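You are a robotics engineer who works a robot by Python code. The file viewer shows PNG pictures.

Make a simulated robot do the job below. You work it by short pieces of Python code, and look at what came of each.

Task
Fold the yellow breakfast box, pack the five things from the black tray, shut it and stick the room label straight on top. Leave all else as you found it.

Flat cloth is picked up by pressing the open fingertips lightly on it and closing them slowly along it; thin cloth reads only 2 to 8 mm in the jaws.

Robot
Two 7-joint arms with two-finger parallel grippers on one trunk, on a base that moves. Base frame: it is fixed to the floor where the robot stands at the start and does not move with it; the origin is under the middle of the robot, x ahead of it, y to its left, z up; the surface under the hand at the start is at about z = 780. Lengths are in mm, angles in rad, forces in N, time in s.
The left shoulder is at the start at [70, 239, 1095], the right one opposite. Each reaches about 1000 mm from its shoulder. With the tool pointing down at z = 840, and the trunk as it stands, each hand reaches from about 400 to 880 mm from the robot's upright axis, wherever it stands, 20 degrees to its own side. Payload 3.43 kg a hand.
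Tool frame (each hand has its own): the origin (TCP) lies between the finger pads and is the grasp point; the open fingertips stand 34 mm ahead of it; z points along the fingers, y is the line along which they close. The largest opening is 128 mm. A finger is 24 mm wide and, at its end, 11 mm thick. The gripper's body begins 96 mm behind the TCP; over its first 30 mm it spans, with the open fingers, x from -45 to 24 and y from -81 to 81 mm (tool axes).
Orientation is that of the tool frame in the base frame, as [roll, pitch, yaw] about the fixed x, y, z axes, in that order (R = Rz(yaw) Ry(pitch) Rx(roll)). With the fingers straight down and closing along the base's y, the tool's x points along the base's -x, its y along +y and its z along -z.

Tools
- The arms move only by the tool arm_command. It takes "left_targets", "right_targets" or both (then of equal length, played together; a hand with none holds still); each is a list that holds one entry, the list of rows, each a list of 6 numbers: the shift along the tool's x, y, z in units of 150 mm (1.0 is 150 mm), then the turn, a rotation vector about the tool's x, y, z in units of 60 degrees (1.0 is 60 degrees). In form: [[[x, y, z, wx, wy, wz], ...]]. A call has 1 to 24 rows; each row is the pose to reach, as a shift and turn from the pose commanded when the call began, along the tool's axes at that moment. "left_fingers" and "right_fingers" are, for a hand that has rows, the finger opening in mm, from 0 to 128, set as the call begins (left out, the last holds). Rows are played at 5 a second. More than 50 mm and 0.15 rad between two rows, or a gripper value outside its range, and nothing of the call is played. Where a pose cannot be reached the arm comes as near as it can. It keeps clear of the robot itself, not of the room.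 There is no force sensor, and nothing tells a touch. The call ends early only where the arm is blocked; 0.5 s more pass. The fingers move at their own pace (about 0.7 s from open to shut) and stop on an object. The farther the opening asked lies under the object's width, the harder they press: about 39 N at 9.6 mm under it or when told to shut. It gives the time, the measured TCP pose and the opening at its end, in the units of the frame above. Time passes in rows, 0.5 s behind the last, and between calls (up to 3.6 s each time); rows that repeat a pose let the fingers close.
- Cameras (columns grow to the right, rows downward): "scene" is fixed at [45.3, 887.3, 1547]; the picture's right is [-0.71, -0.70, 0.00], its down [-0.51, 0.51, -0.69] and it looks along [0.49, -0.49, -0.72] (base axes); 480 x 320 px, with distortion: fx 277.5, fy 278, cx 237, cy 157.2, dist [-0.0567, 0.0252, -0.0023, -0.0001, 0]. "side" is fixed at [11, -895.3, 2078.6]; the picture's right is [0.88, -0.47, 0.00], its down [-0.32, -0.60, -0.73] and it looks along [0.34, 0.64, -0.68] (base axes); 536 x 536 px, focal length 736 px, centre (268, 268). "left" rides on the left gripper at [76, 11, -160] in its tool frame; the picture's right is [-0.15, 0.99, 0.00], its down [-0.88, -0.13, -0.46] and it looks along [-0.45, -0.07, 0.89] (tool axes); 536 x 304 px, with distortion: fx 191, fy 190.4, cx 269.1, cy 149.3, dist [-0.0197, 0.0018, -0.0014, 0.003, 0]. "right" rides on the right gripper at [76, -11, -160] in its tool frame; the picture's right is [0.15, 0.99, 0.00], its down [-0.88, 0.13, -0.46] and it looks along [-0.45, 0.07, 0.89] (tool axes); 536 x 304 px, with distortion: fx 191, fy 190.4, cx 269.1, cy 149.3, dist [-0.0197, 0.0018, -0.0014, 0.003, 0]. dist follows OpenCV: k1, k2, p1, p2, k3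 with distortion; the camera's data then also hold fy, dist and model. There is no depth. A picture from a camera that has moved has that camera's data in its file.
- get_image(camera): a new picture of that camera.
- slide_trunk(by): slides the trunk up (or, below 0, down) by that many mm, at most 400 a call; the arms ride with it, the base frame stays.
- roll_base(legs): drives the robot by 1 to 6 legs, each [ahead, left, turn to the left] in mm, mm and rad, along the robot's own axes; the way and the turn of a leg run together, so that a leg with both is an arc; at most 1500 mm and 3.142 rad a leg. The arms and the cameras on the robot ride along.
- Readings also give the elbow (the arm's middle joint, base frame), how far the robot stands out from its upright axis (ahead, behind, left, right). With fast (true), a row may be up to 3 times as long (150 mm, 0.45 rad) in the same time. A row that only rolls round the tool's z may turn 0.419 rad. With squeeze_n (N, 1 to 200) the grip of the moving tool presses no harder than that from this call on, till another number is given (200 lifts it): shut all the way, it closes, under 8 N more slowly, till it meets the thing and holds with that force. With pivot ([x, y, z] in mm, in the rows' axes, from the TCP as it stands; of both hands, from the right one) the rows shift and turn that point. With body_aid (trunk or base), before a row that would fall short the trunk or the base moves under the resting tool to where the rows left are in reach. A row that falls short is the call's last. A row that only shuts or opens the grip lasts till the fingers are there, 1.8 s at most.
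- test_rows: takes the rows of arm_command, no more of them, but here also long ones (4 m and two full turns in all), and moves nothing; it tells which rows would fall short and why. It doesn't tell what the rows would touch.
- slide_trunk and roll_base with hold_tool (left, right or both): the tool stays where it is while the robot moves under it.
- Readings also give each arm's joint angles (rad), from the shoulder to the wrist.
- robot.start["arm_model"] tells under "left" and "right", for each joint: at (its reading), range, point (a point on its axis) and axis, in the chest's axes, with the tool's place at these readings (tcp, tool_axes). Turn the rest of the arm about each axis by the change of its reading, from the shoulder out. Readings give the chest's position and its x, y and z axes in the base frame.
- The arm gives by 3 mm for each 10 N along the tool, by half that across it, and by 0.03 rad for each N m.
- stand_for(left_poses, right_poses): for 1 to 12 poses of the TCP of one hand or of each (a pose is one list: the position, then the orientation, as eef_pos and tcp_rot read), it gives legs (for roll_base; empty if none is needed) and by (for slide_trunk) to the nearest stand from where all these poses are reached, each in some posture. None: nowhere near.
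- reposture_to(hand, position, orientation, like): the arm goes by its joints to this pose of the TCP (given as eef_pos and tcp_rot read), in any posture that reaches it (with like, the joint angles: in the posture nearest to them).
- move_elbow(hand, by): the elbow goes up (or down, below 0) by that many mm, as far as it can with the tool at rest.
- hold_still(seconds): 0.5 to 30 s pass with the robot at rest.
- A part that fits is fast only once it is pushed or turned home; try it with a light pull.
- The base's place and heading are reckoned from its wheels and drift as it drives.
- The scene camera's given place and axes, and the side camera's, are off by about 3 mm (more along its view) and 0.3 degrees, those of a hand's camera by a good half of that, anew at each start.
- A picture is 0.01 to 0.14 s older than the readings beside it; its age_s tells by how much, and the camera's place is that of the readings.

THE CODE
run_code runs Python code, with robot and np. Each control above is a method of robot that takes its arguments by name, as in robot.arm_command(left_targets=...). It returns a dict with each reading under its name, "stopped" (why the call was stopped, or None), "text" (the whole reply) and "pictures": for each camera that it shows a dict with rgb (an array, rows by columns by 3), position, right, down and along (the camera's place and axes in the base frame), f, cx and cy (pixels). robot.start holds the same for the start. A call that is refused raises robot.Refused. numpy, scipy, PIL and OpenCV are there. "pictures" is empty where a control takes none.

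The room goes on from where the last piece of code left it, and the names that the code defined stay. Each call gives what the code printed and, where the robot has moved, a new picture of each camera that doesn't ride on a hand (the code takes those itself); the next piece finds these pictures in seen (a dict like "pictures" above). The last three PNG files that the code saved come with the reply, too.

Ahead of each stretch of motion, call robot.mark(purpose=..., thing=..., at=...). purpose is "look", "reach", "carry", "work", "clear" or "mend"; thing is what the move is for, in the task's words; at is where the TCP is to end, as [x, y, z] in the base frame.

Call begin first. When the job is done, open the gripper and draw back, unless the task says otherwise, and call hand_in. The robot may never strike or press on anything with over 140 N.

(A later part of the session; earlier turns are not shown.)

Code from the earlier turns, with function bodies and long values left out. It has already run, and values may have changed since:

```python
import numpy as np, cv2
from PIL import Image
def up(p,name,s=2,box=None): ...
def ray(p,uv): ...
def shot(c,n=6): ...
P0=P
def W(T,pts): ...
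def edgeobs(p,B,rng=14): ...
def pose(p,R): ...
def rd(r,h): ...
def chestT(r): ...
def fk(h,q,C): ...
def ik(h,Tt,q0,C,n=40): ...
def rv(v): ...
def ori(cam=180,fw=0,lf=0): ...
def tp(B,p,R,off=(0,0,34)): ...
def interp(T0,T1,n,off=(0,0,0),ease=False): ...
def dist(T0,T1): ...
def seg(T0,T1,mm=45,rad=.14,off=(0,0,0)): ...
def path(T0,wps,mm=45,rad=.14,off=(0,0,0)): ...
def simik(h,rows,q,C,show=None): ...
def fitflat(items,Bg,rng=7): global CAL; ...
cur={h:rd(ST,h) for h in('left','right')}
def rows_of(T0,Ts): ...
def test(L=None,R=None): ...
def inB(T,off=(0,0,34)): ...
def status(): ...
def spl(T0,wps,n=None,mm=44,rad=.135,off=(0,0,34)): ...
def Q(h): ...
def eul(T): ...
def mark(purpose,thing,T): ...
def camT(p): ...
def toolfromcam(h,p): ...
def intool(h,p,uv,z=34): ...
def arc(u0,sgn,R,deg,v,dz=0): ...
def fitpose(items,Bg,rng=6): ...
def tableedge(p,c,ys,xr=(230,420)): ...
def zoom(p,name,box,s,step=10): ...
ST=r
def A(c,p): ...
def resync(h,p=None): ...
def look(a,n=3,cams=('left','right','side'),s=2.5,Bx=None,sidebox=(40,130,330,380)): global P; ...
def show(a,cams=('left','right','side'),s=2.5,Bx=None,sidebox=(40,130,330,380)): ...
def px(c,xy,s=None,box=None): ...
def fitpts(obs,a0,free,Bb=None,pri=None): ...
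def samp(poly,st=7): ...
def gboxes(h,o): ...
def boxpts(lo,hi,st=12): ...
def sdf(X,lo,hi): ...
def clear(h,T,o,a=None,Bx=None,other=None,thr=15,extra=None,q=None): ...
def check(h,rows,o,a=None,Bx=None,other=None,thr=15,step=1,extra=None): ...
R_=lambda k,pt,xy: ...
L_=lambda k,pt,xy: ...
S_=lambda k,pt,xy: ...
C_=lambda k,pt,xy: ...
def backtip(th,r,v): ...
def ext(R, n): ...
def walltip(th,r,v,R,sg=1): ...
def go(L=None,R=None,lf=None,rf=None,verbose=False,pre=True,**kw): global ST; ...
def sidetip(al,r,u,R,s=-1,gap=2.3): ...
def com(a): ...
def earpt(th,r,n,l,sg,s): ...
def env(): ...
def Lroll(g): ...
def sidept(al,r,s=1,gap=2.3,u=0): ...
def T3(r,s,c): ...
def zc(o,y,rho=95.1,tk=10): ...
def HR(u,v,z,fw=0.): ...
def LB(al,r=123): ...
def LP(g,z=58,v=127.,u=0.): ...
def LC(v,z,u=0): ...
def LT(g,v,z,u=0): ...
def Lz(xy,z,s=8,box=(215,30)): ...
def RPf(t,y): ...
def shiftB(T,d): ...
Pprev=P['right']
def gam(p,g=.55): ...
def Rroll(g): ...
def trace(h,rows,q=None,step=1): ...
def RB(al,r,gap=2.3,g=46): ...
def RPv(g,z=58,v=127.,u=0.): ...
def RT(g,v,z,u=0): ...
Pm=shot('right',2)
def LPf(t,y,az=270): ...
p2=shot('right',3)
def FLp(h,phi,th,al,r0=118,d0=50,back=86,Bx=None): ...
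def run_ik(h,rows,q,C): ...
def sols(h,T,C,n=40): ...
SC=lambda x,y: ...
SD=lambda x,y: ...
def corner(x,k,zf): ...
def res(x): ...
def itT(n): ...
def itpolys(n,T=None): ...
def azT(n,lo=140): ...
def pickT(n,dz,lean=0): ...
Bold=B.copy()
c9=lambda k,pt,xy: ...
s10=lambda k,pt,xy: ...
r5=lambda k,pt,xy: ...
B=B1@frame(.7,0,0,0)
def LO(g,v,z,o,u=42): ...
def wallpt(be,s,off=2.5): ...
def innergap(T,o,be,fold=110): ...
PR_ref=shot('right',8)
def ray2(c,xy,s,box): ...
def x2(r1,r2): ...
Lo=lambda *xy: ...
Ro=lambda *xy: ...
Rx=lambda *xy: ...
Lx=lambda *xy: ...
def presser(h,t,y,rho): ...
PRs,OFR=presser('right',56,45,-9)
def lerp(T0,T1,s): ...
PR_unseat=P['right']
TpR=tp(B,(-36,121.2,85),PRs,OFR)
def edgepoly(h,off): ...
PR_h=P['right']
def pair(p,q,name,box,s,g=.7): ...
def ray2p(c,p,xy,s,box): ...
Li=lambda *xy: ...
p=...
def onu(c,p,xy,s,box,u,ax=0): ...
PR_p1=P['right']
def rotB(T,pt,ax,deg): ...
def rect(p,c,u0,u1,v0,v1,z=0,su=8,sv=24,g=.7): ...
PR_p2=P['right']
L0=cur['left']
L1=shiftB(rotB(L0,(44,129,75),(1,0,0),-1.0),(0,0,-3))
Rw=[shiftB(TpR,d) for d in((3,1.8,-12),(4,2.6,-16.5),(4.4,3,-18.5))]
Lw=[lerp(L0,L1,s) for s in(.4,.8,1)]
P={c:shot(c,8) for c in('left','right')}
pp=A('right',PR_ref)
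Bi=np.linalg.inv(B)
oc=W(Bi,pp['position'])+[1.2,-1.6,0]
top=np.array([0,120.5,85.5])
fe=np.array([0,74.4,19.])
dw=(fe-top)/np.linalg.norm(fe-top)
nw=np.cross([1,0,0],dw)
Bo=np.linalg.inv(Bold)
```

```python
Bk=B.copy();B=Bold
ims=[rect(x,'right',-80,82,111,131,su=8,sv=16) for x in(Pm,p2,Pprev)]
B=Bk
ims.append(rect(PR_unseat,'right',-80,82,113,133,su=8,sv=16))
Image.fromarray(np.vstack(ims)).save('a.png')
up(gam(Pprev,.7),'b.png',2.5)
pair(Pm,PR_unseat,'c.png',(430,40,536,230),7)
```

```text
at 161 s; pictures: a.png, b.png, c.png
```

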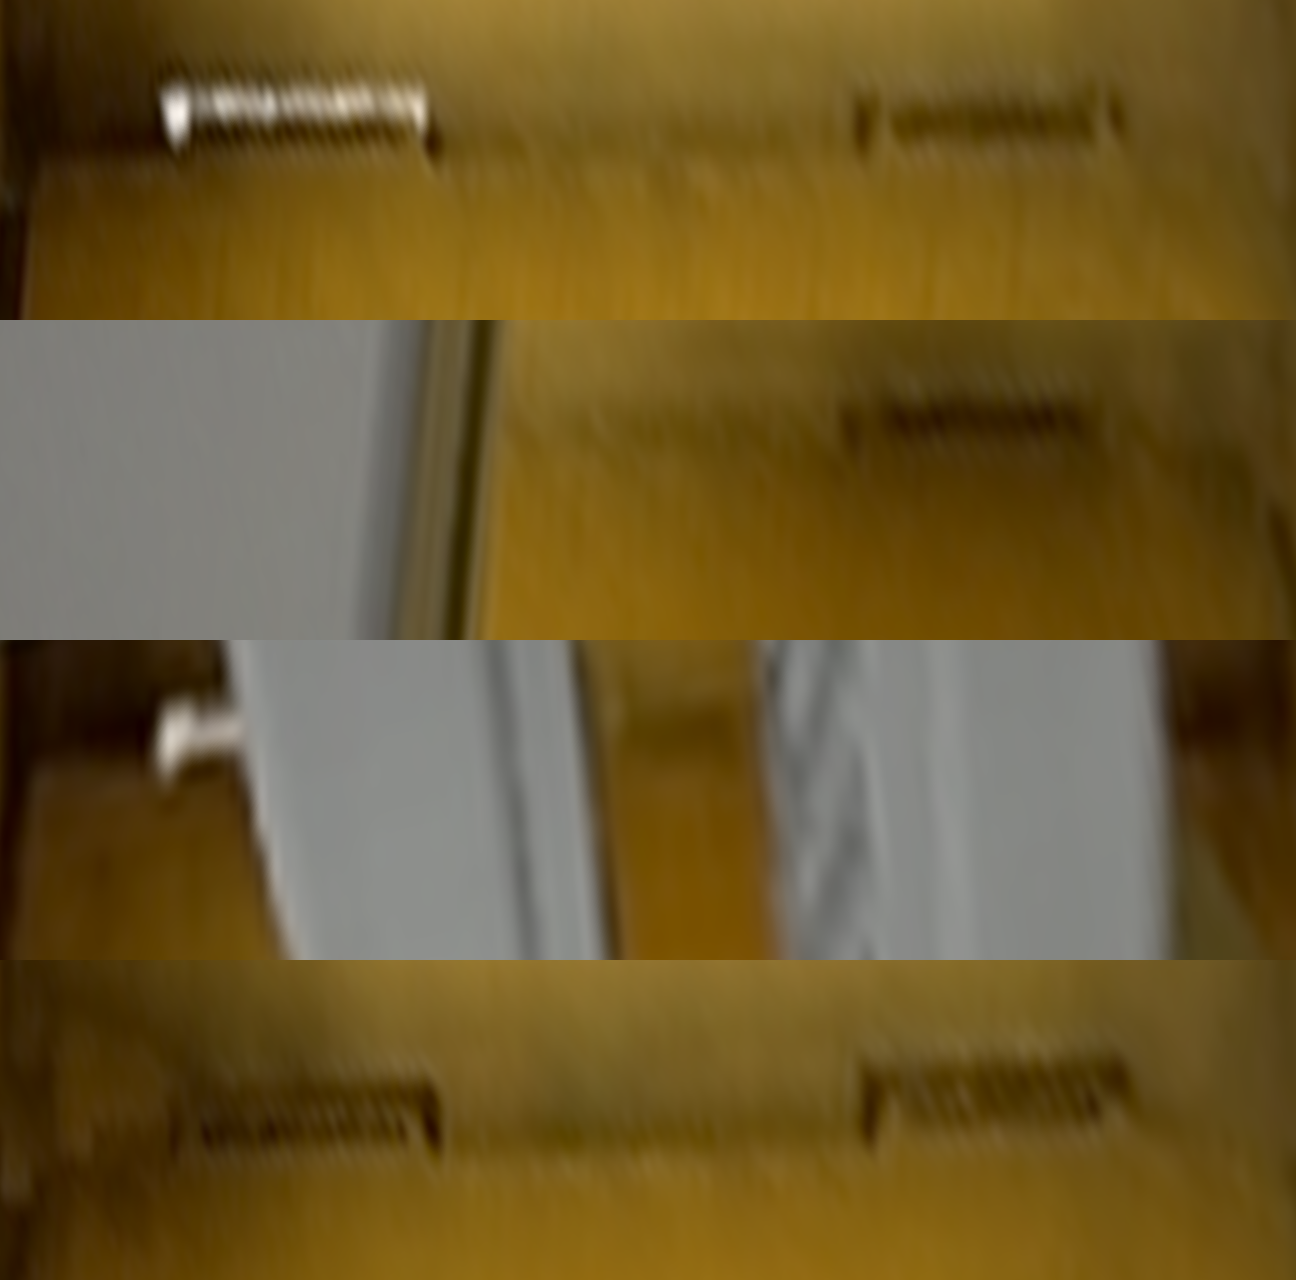

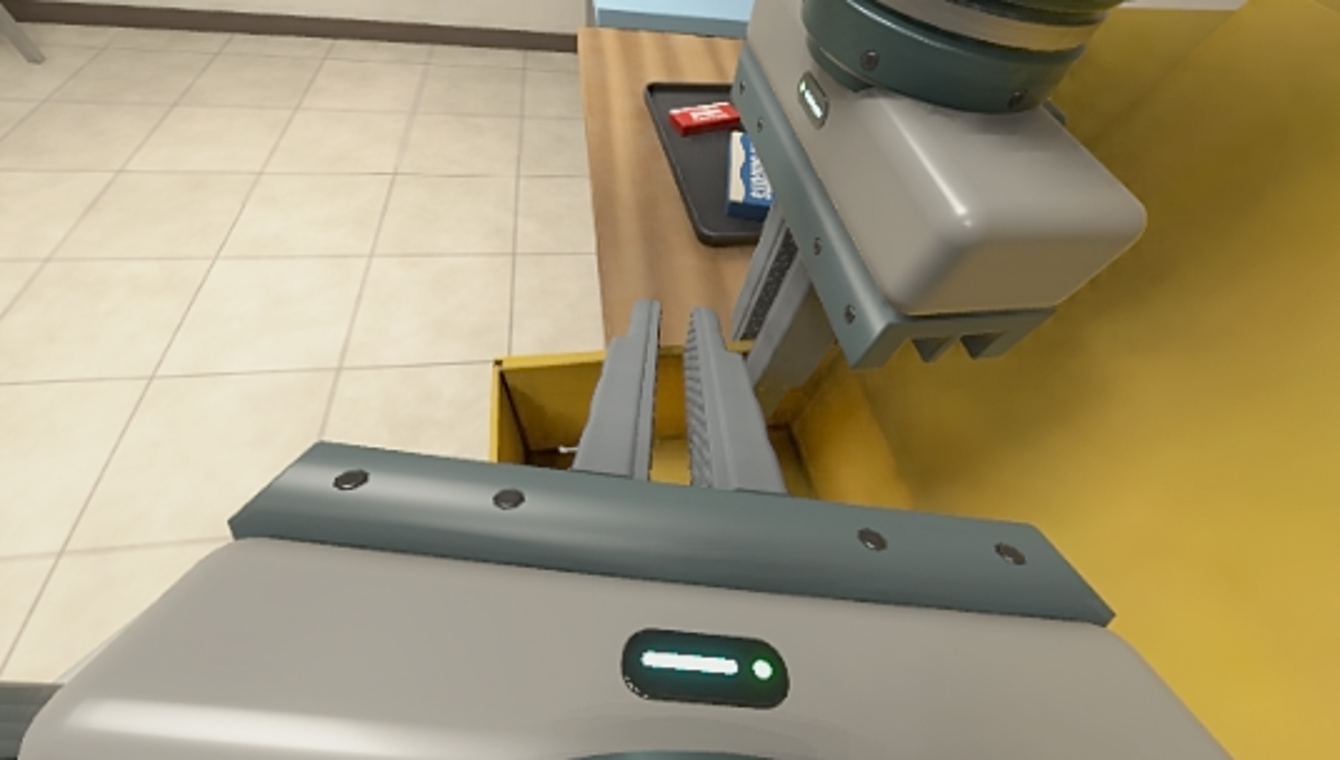

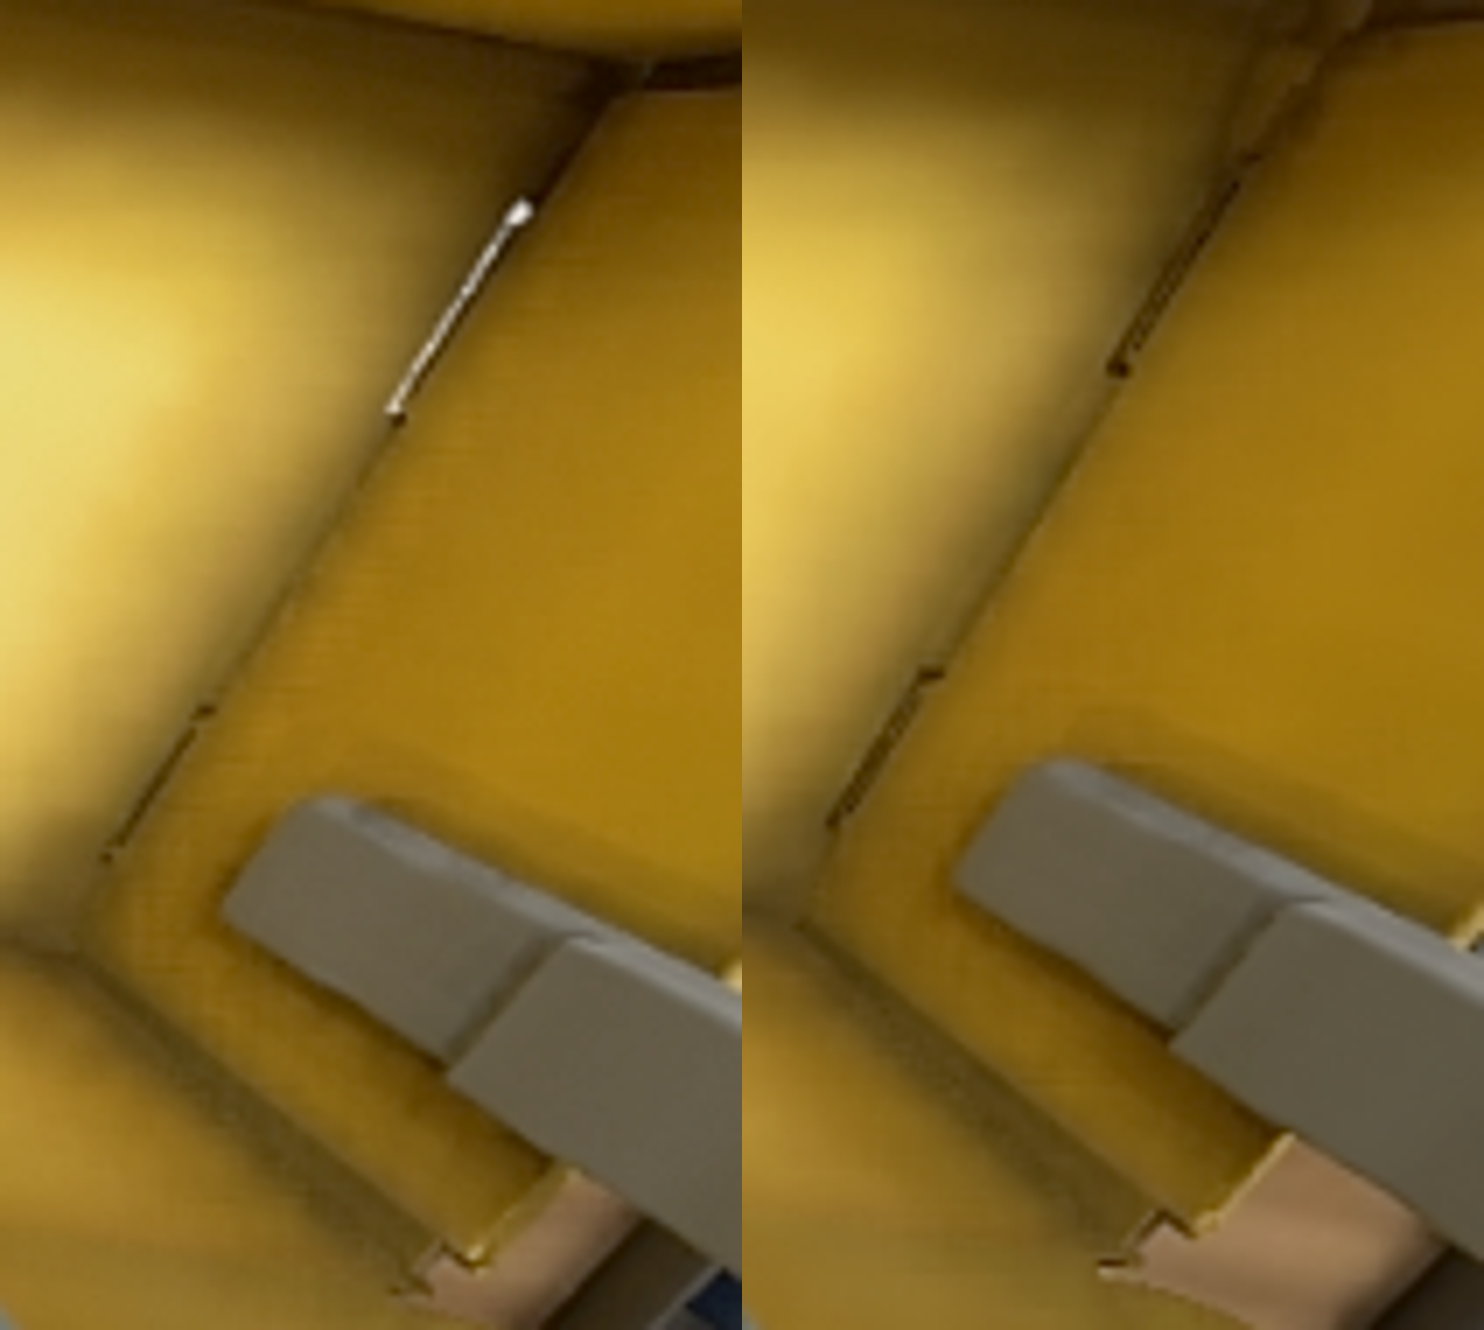

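```python
PR_p3=P['right']
L0=cur['left'];L1=tp(B,(43.8,123.4,33),Lroll(0.7))
Rup=shiftB(TpR,(1,0.8,-3.5))
Rw=[lerp(cur['right'],Rup,.7),Rup,Rup,Rup]
Lw=[shiftB(L0,(0,0,3)),lerp(L0,L1,.6),L1,L1]
mark('mend','breakfast box left wall, tabs into slots',L1)
r=go(Lw,Rw)
print(inB(rd(ST,'right'),OFR),inB(cur['right'],OFR),(np.linalg.inv(B)@rd(ST,'left'))[:3,2].round(3))
P={c:shot(c,8) for c in('left','right')}
pair(PR_p2,P['right'],'b.png',(205,85,275,165),11)
pair(PR_p2,P['right'],'a.png',(225,92,257,122),24,.8)
```

```text
t 162.2 left tip [ 42.2 123.8  34.4] err [-1.6  0.4  1.4] rot [ 0.002 -0.002 -0.001] op 8.7 [ 1.73  0.51 -1.8   1.62  1.7  -1.4   1.13]
t 162.2 right tip [-29.6 124.8  92.2] err [-0.2 -0.3  1.7] rot [-0.002  0.006 -0.001] op 0.1 [ 1.55  0.36 -1.72  2.21 -2.63  1.06 -0.06]
[-35.222 121.677  83.261] [-35.  122.   81.5] [ 0.002 -0.011 -1.   ]
at 162 s; pictures: scene, side, b.png, a.png
```

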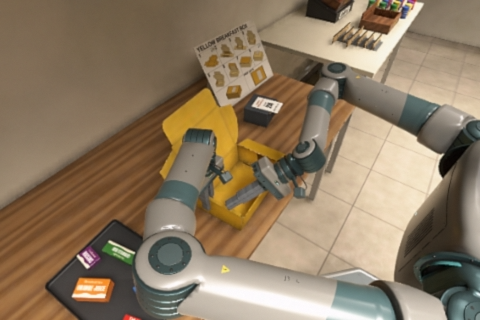

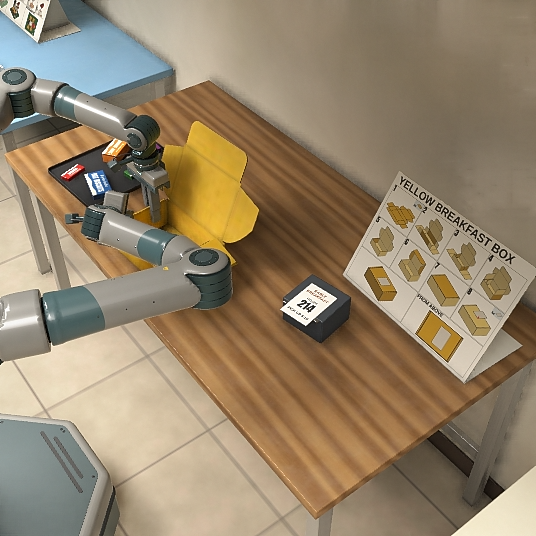

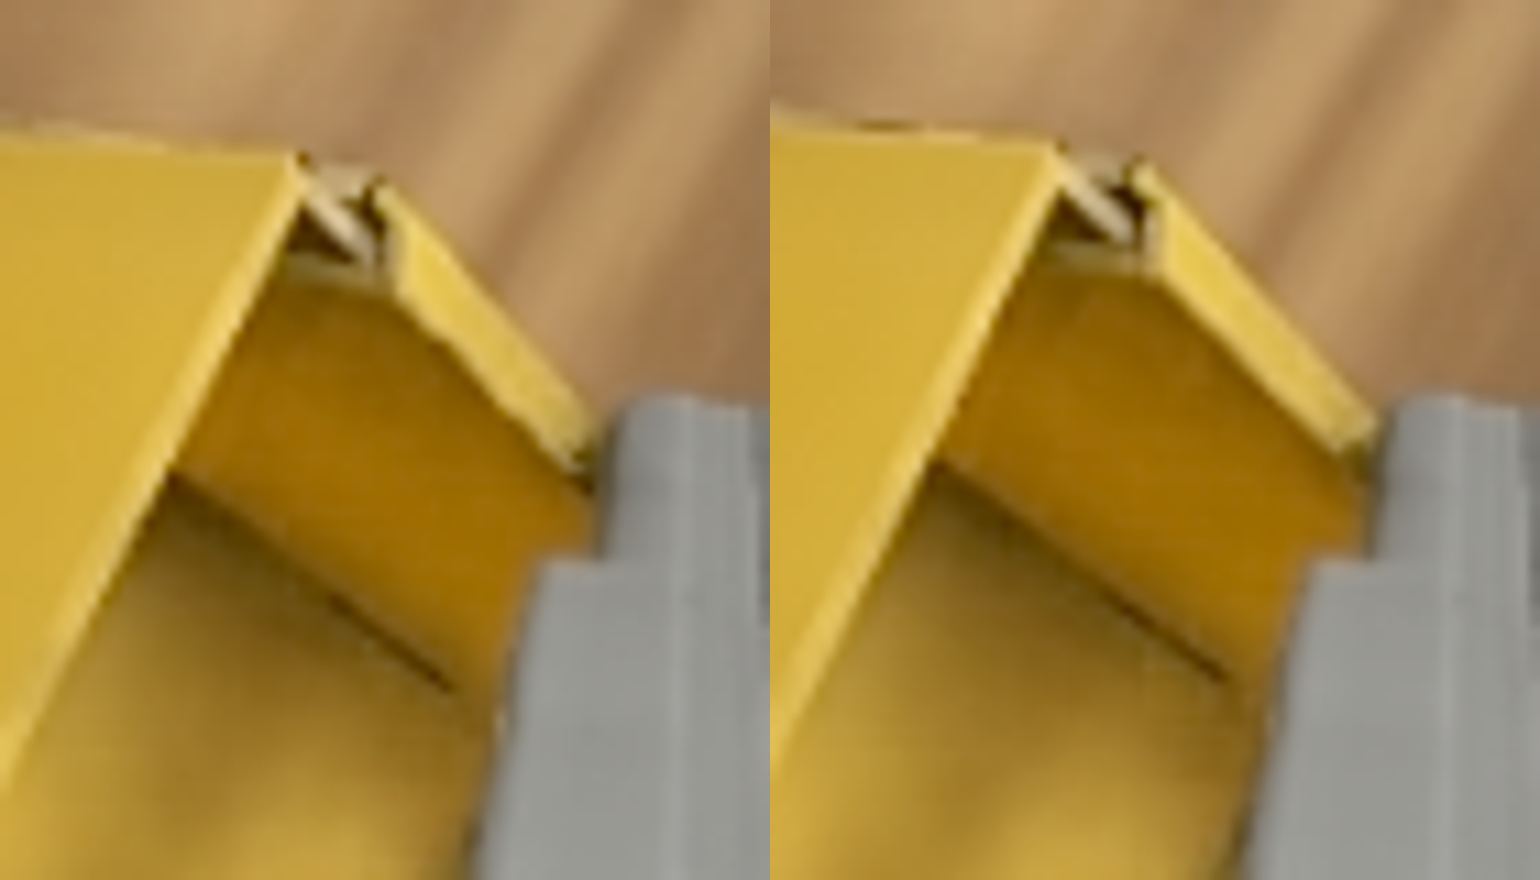

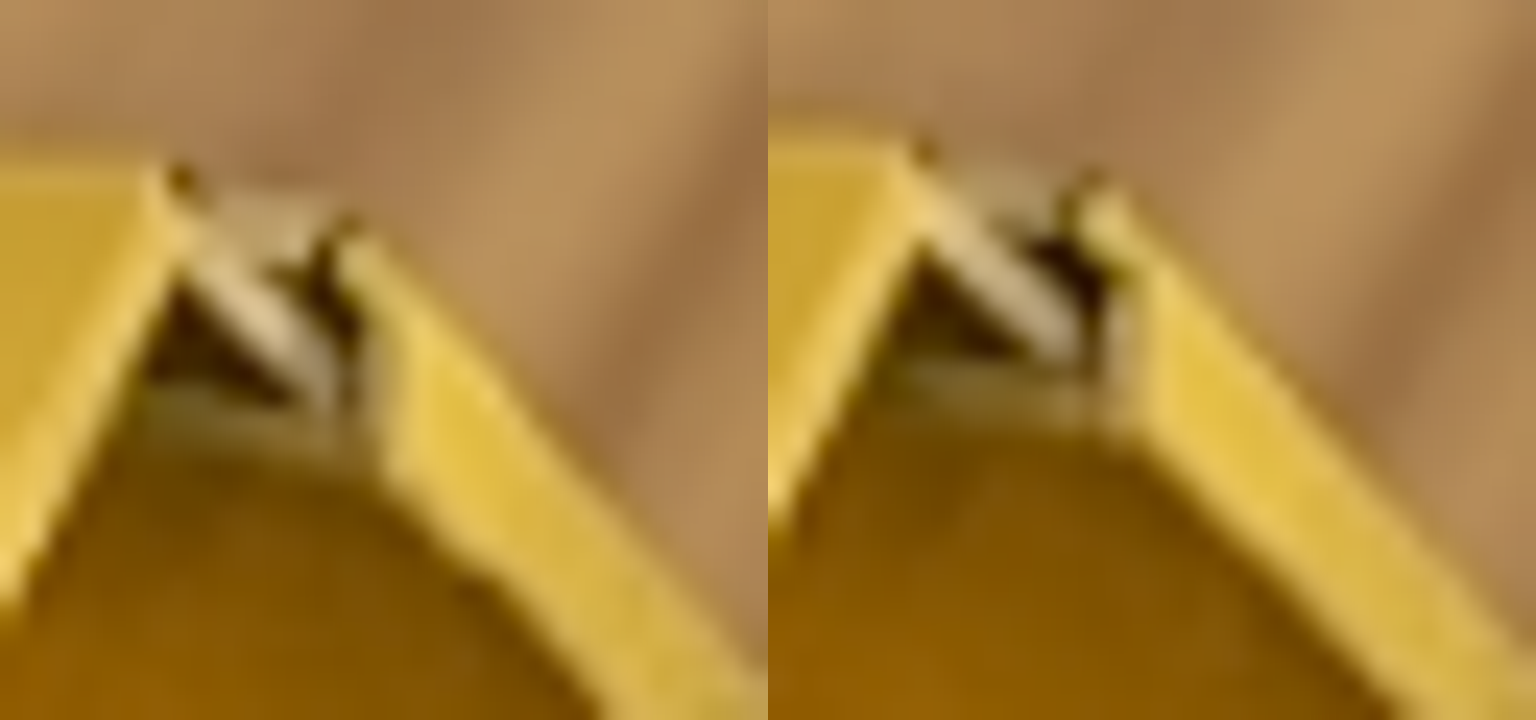

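```python
PR_p4=P['right']
L0=cur['left'];L1=shiftB(L0,(0,0,-3))
Rw=[shiftB(TpR,d) for d in((1.6,1,-7),(2.6,1.2,-11.5),(3.4,1.8,-15))]
Lw=[lerp(L0,L1,s) for s in(.4,.8,1)]
mark('work','breakfast box left wall, tabs into slots',Rw[-1])
r=go(Lw,Rw)
print(inB(rd(ST,'right'),OFR),inB(cur['right'],OFR),(np.linalg.inv(B)@rd(ST,'left'))[:3,2].round(3))
P={c:shot(c,8) for c in('left','right')}
pair(PR_p4,P['right'],'b.png',(205,85,275,165),11)
pair(PR_p4,P['right'],'a.png',(225,92,257,122),24,.8)
```

```text
t 163.1 left tip [ 41.9 124.1  34.3] err [-1.9  0.7  4.3] rot [ 0.002 -0.002 -0.001] op 8.7 [ 1.72  0.51 -1.8   1.61  1.7  -1.4   1.12]
t 163.1 right tip [-29.7 123.9  91.2] err [-2.6 -2.1 12.2] rot [ 0.011 -0.007 -0.001] op 0.1 [ 1.53  0.36 -1.72  2.21 -2.66  1.05 -0.07]
[-35.191 120.961  82.156] [-32.6 123.   70. ] [ 0.002 -0.011 -1.   ]
at 163 s; pictures: scene, side, b.png, a.png
```

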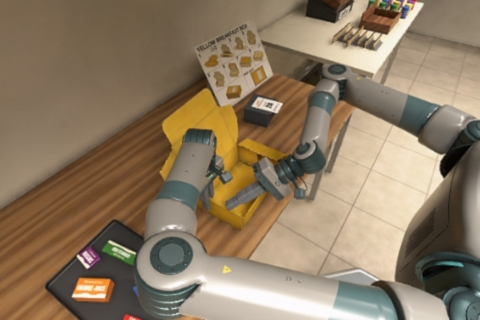

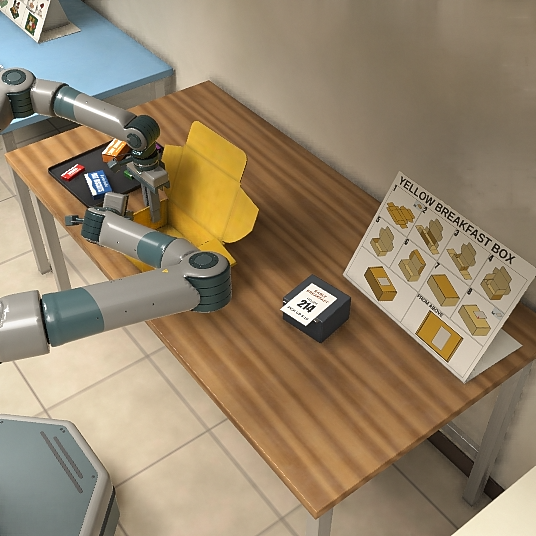

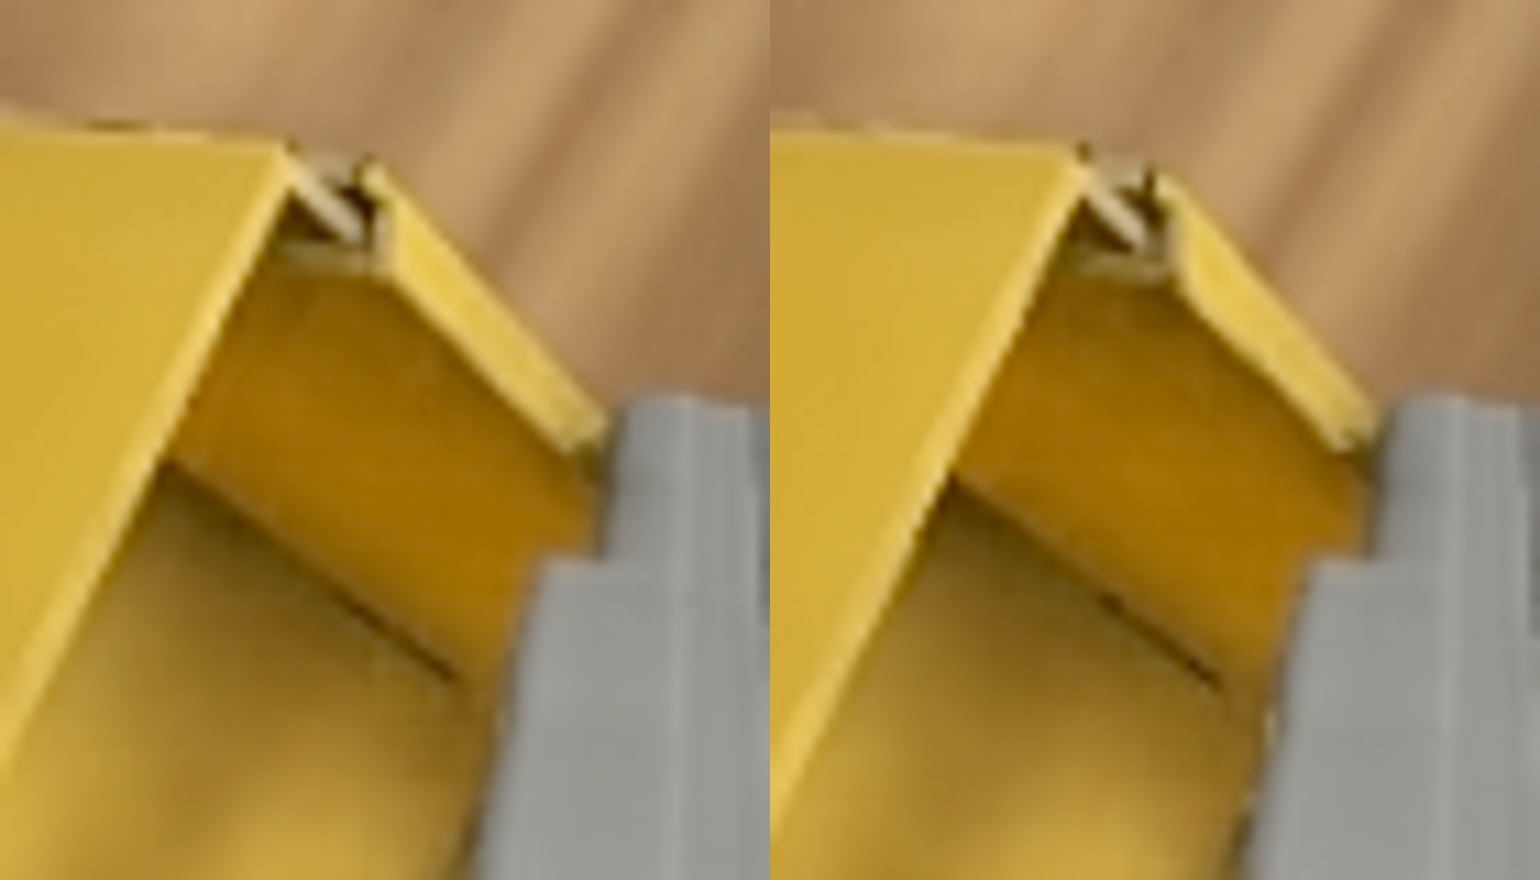

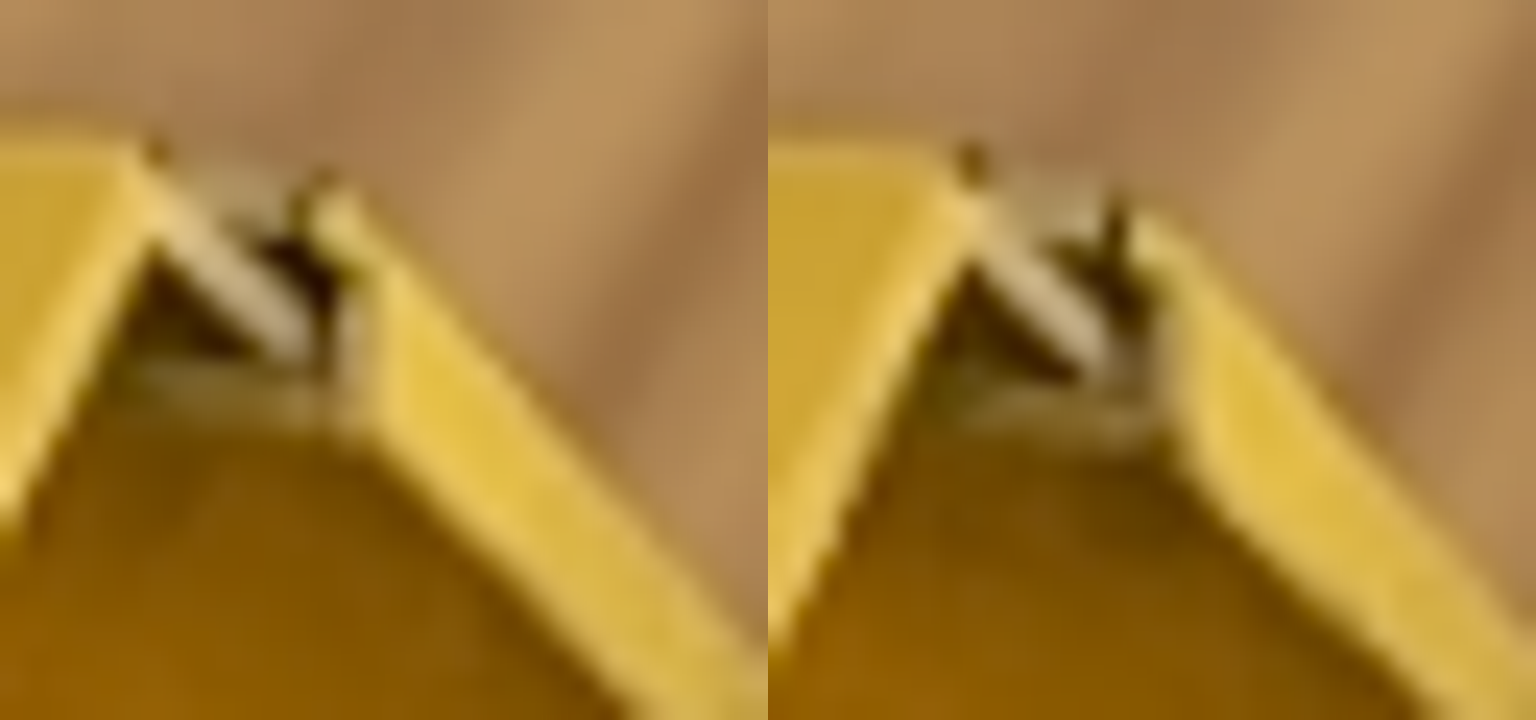

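```python
PR_p5=P['right'];PL_p5=P['left']
L1=shiftB(cur['left'],(0,0,3))
mark('mend','breakfast box left wall, tabs into slots',L1)
r=go([L1],lf=22)
print(inB(rd(ST,'right'),OFR),inB(cur['right'],OFR))
P={c:shot(c,8) for c in('left','right')}
pair(PR_p5,P['right'],'b.png',(205,85,275,165),11)
pair(PR_p5,P['right'],'a.png',(225,92,257,122),24,.8)
up(gam(P['left'],.7),'c.png',6,(200,0,340,210))
```

```text
t 164.7 left tip [ 42.1 123.8  33.8] err [-1.7  0.4  0.8] rot [ 0.002 -0.002 -0.001] op 21.6 [ 1.72  0.51 -1.8   1.61  1.7  -1.4   1.12]
t 164.7 right tip [-29.2 124.4  89.2] err [-2.1 -1.6 10.2] rot [ 0.014 -0.005  0.003] op 0.1 [ 1.53  0.36 -1.72  2.2  -2.66  1.04 -0.07]
[-34.692 121.476  80.09 ] [-32.6 123.   70. ]
at 165 s; pictures: scene, side, b.png, a.png, c.png
```

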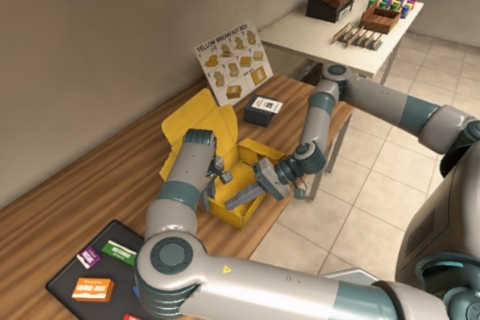

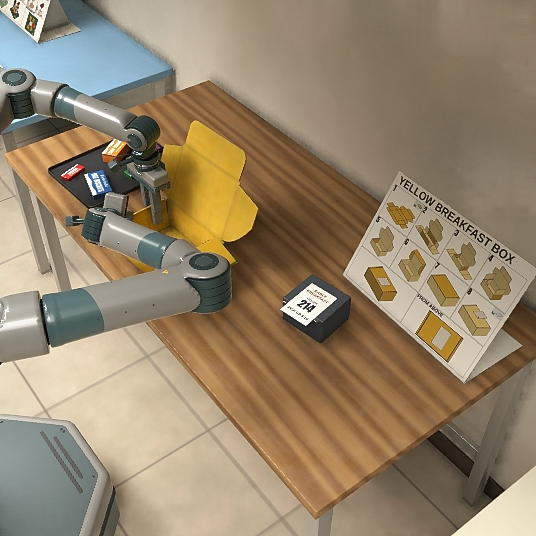

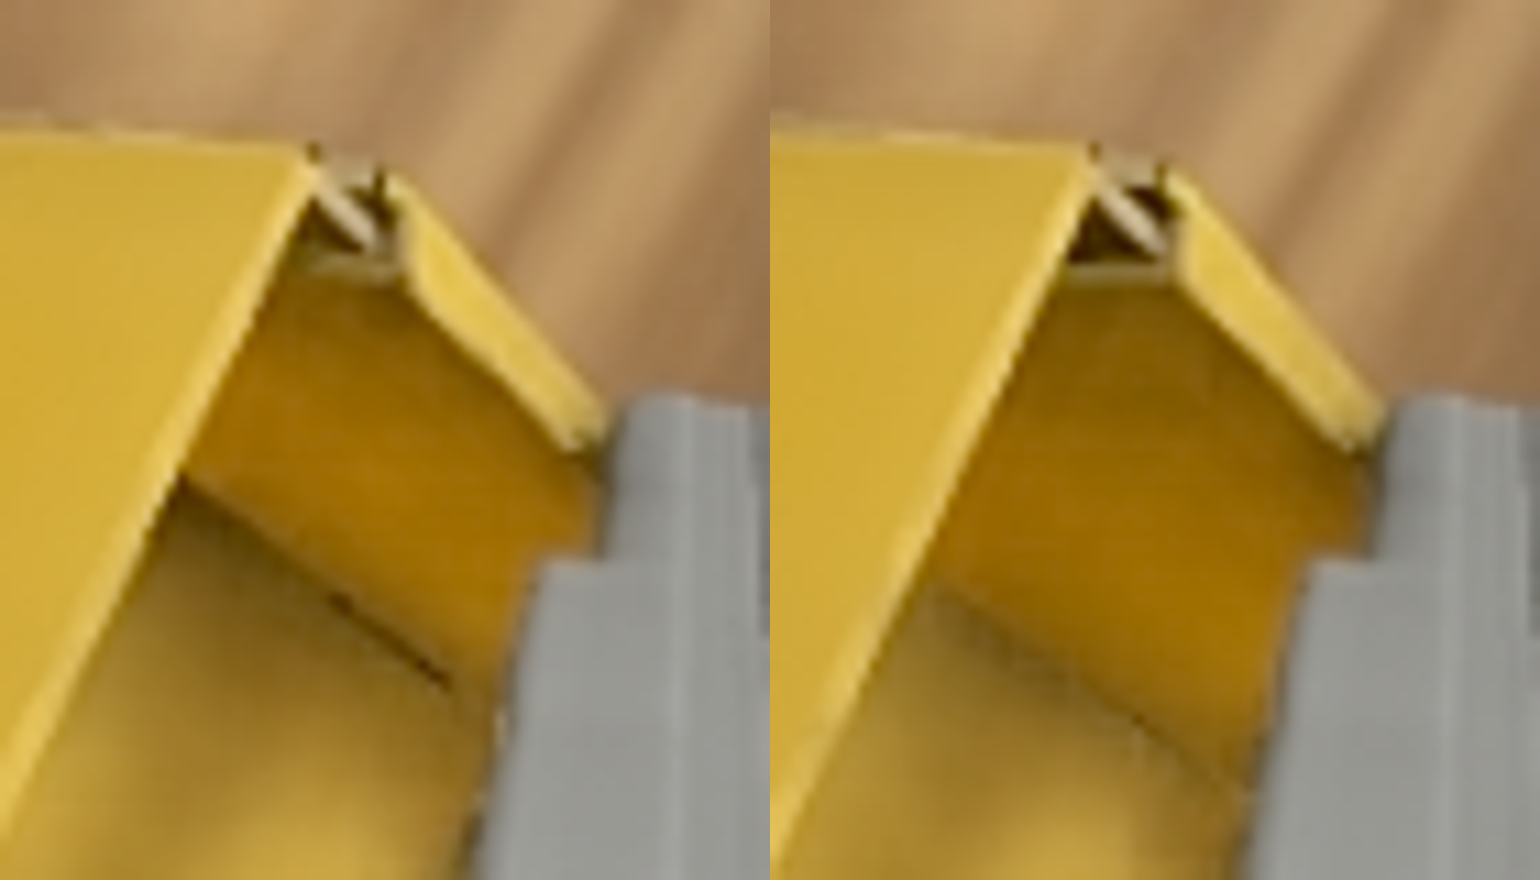

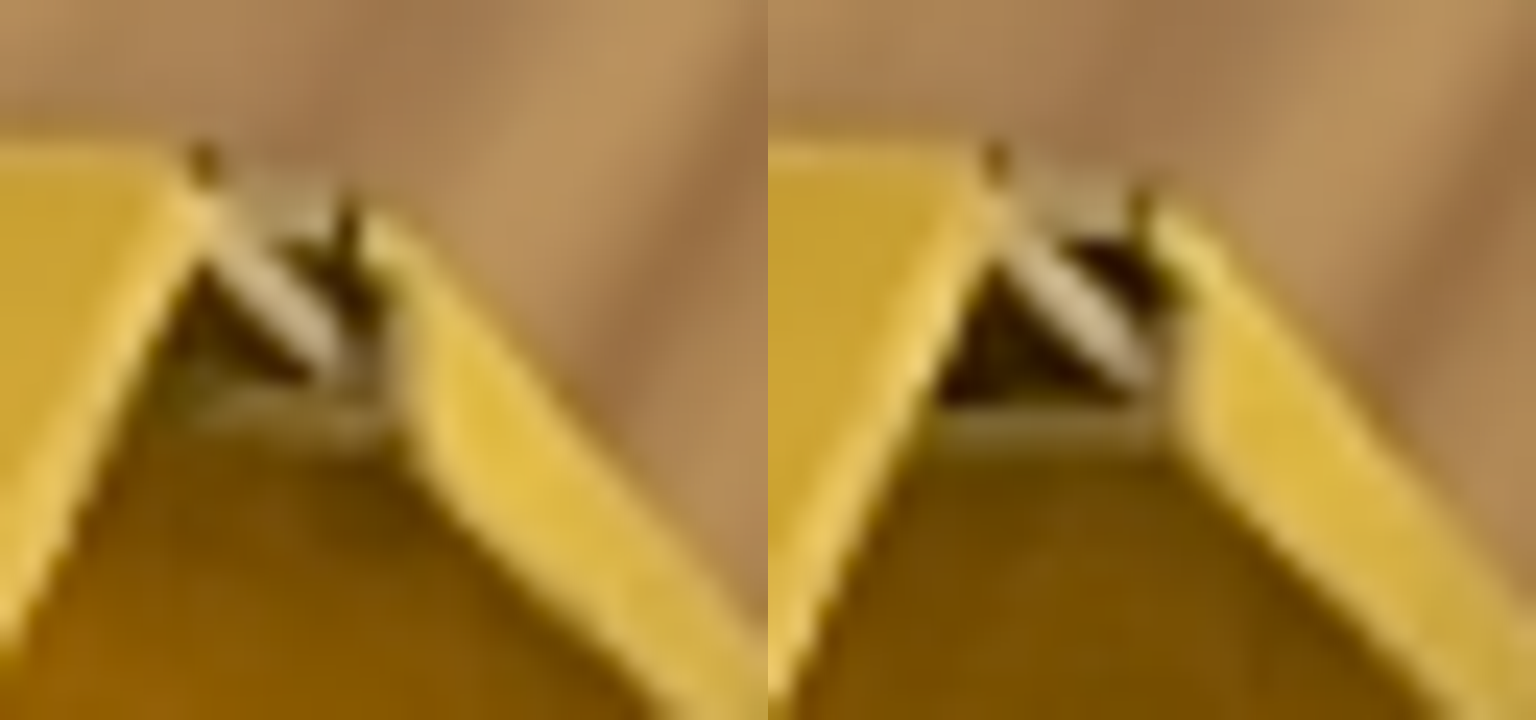

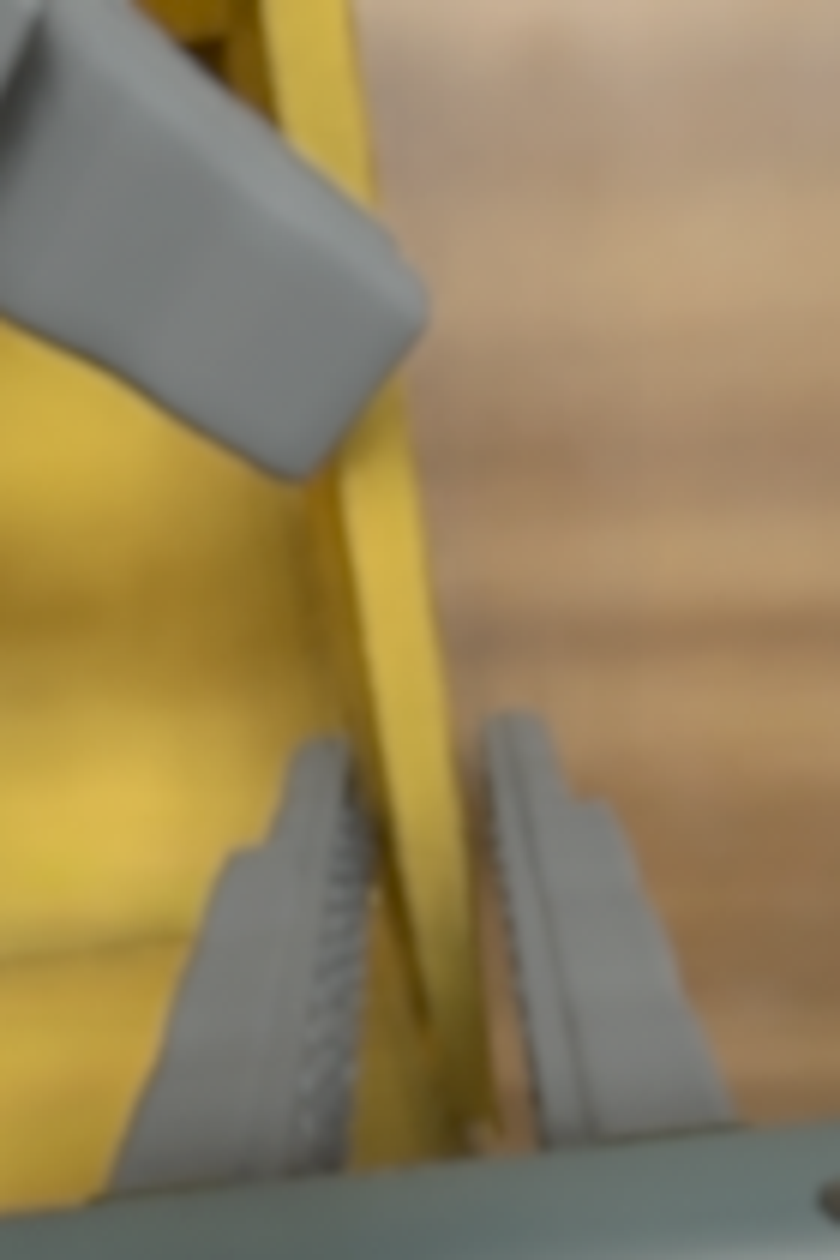

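```python
PR_p6=P['right'];PL_p6=P['left']
from scipy.ndimage import map_coordinates
def edge(p,a0,a1,ch,n=40,w=3.5):
    "subpixel offset of an edge near segment a0-a1 (px), along its normal"
    im=p['rgb'].astype(float);f={'y':im[...,0]+im[...,1]-2*im[...,2],'g':im[...,1]}[ch]
    a0=np.array(a0,float);a1=np.array(a1,float);t=(a1-a0)/np.linalg.norm(a1-a0);nr=np.array([-t[1],t[0]])
    s=np.linspace(-w,w,57);pts=a0+np.linspace(0,1,n)[:,None,None]*(a1-a0)+s[None,:,None]*nr
    pr=map_coordinates(f,[pts[...,1],pts[...,0]],order=3).mean(0);g=np.gradient(pr);k=np.argmax(np.abs(g));m=np.abs(s-s[k])<1.2
    return (s[m]*np.abs(g[m])).sum()/np.abs(g[m]).sum()
q=lambda x,y:px('right',(x,y),11,(205,85))
for nm,p in(('hover',PR_h),('54N',PR_p1),('8N',PR_p2),('75N',PR_p3),('5N',PR_p4),('58N',PR_p5),('open',PR_p6)):
    dx=np.array([-7.5,-1.]) if nm=='hover' else np.zeros(2)
    o_=edge(p,q(430,215)+dx*.9,q(540,335)+dx*.6,'g',w=2.5);i_=edge(p,q(440,325)+dx*.9,q(530,415)+dx*.6,'g',w=2.5)
    ft=edge(p,q(285,245)+dx,q(150,535)+dx,'g',w=3)
    ref=PR_p4['rgb'][...,1].astype(np.float32);im=p['rgb'][...,1].astype(np.float32)
    def reg(box):
        x0,y0,x1,y1=box;t=cv2.resize(ref[y0:y1,x0:x1],None,fx=16,fy=16,interpolation=cv2.INTER_CUBIC);s=cv2.resize(im[y0-3:y1+3,x0-10:x1+4],None,fx=16,fy=16,interpolation=cv2.INTER_CUBIC)
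        m=cv2.matchTemplate(s,t,cv2.TM_CCOEFF_NORMED);k=np.unravel_index(m.argmax(),m.shape);return np.array([k[1]/16-10,k[0]/16-3])
    fc=reg((222,95,233,104));hn=reg((236,97,246,104));bc=reg((178,90,192,100))
    print(nm,'strip width px %.2f'%(i_-o_+np.cross(q(540,335)-q(430,215),q(485,370)-q(485,275))/np.linalg.norm(q(540,335)-q(430,215))),'front corner',fc,'horn',hn,'diff',fc-hn,'base',bc)
```

```text
hover strip width px 5.05 front corner [-5.5   -0.125] horn [-5.188  0.312] diff [-0.312 -0.438] base [-2.5 -0.5]
54N strip width px 5.49 front corner [2.125 1.688] horn [2.125 2.125] diff [ 0.    -0.438] base [0.438 1.   ]
8N strip width px 5.59 front corner [1.062 1.188] horn [1.062 1.625] diff [ 0.    -0.438] base [0.938 0.562]
75N strip width px 5.78 front corner [2.562 1.562] horn [2.625 2.062] diff [-0.062 -0.5  ] base [0.688 0.875]
5N strip width px 5.31 front corner [0. 0.] horn [0. 0.] diff [0. 0.] base [0. 0.]
58N strip width px 5.47 front corner [1.875 0.562] horn [1.875 0.688] diff [ 0.    -0.125] base [0.    0.562]
open strip width px 5.89 front corner [2.875 0.5  ] horn [2.688 0.438] diff [0.188 0.062] base [0.062 1.188]
at 165 s; pictures: none, as the robot has not moved
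```

```python
def stripw(p,dx=(0,0)):
    dx=np.array(dx,float)
    o_=edge(p,q(430,215)+dx,q(540,335)+dx,'g',w=2.8);i_=edge(p,q(440,335)+dx,q(530,425)+dx,'g',w=3.2)
    t=q(540,335)-q(430,215);t/=np.linalg.norm(t);d=q(485,380)-q(485,275)
    return round(i_-o_+t[0]*d[1]-t[1]*d[0],2)
print([stripw(p) for p in(PR_p1,PR_p2,PR_p3,PR_p4,PR_p5,PR_p6)])
S6={c:shot(c,8) for c in('side','scene')}
Lz=lambda z:tp(B,(43.8,125.0+(34-z)*.025,z),Lroll(-2.5))
Lw=[Lz(33),Lz(32),Lz(27),Lz(22),Lz(17),Lz(13)]
Rw=[cur['right'],cur['right']]+[shiftB(TpR,d) for d in((3.8,2.0,-17),(4.2,2.3,-18.5),(4.5,2.5,-19.5),(4.6,2.5,-20))]
print(clear('right',rd(ST,'right'),0,None,other=(Lz(18),9),thr=10))
mark('work','breakfast box left wall, tabs into slots',Rw[-1])
r=go(Lw,Rw,lf=0)
print(inB(rd(ST,'right'),OFR),inB(cur['right'],OFR),(np.linalg.inv(B)@rd(ST,'left'))[:3,2].round(3))
P={c:shot(c,8) for c in('left','right')}
print(stripw(P['right']))
pair(PR_p5,P['right'],'b.png',(205,85,275,165),11)
pair(PR_p5,P['right'],'a.png',(225,92,257,122),24,.8)
```

```text
[np.float64(5.47), np.float64(5.55), np.float64(5.78), np.float64(5.3), np.float64(5.41), np.float64(5.86)]
[]
t 166.4 left tip [ 42.6 125.8  25.2] err [-1.2  0.3 12.2] rot [-0.033 -0.016  0.005] op 15.2 [ 1.71  0.49 -1.82  1.6   1.67 -1.39  1.14]
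t 166.4 right tip [-28.7 125.3  88.5] err [-2.8 -1.4 14.5] rot [ 0.02  -0.015  0.004] op 0.1 [ 1.51  0.37 -1.73  2.2  -2.7   1.04 -0.07]
[-34.076 122.424  79.352] [-31.4 123.7  65. ] [ 0.016  0.011 -1.   ]
6.04
at 166 s; pictures: scene, side, b.png, a.png
```

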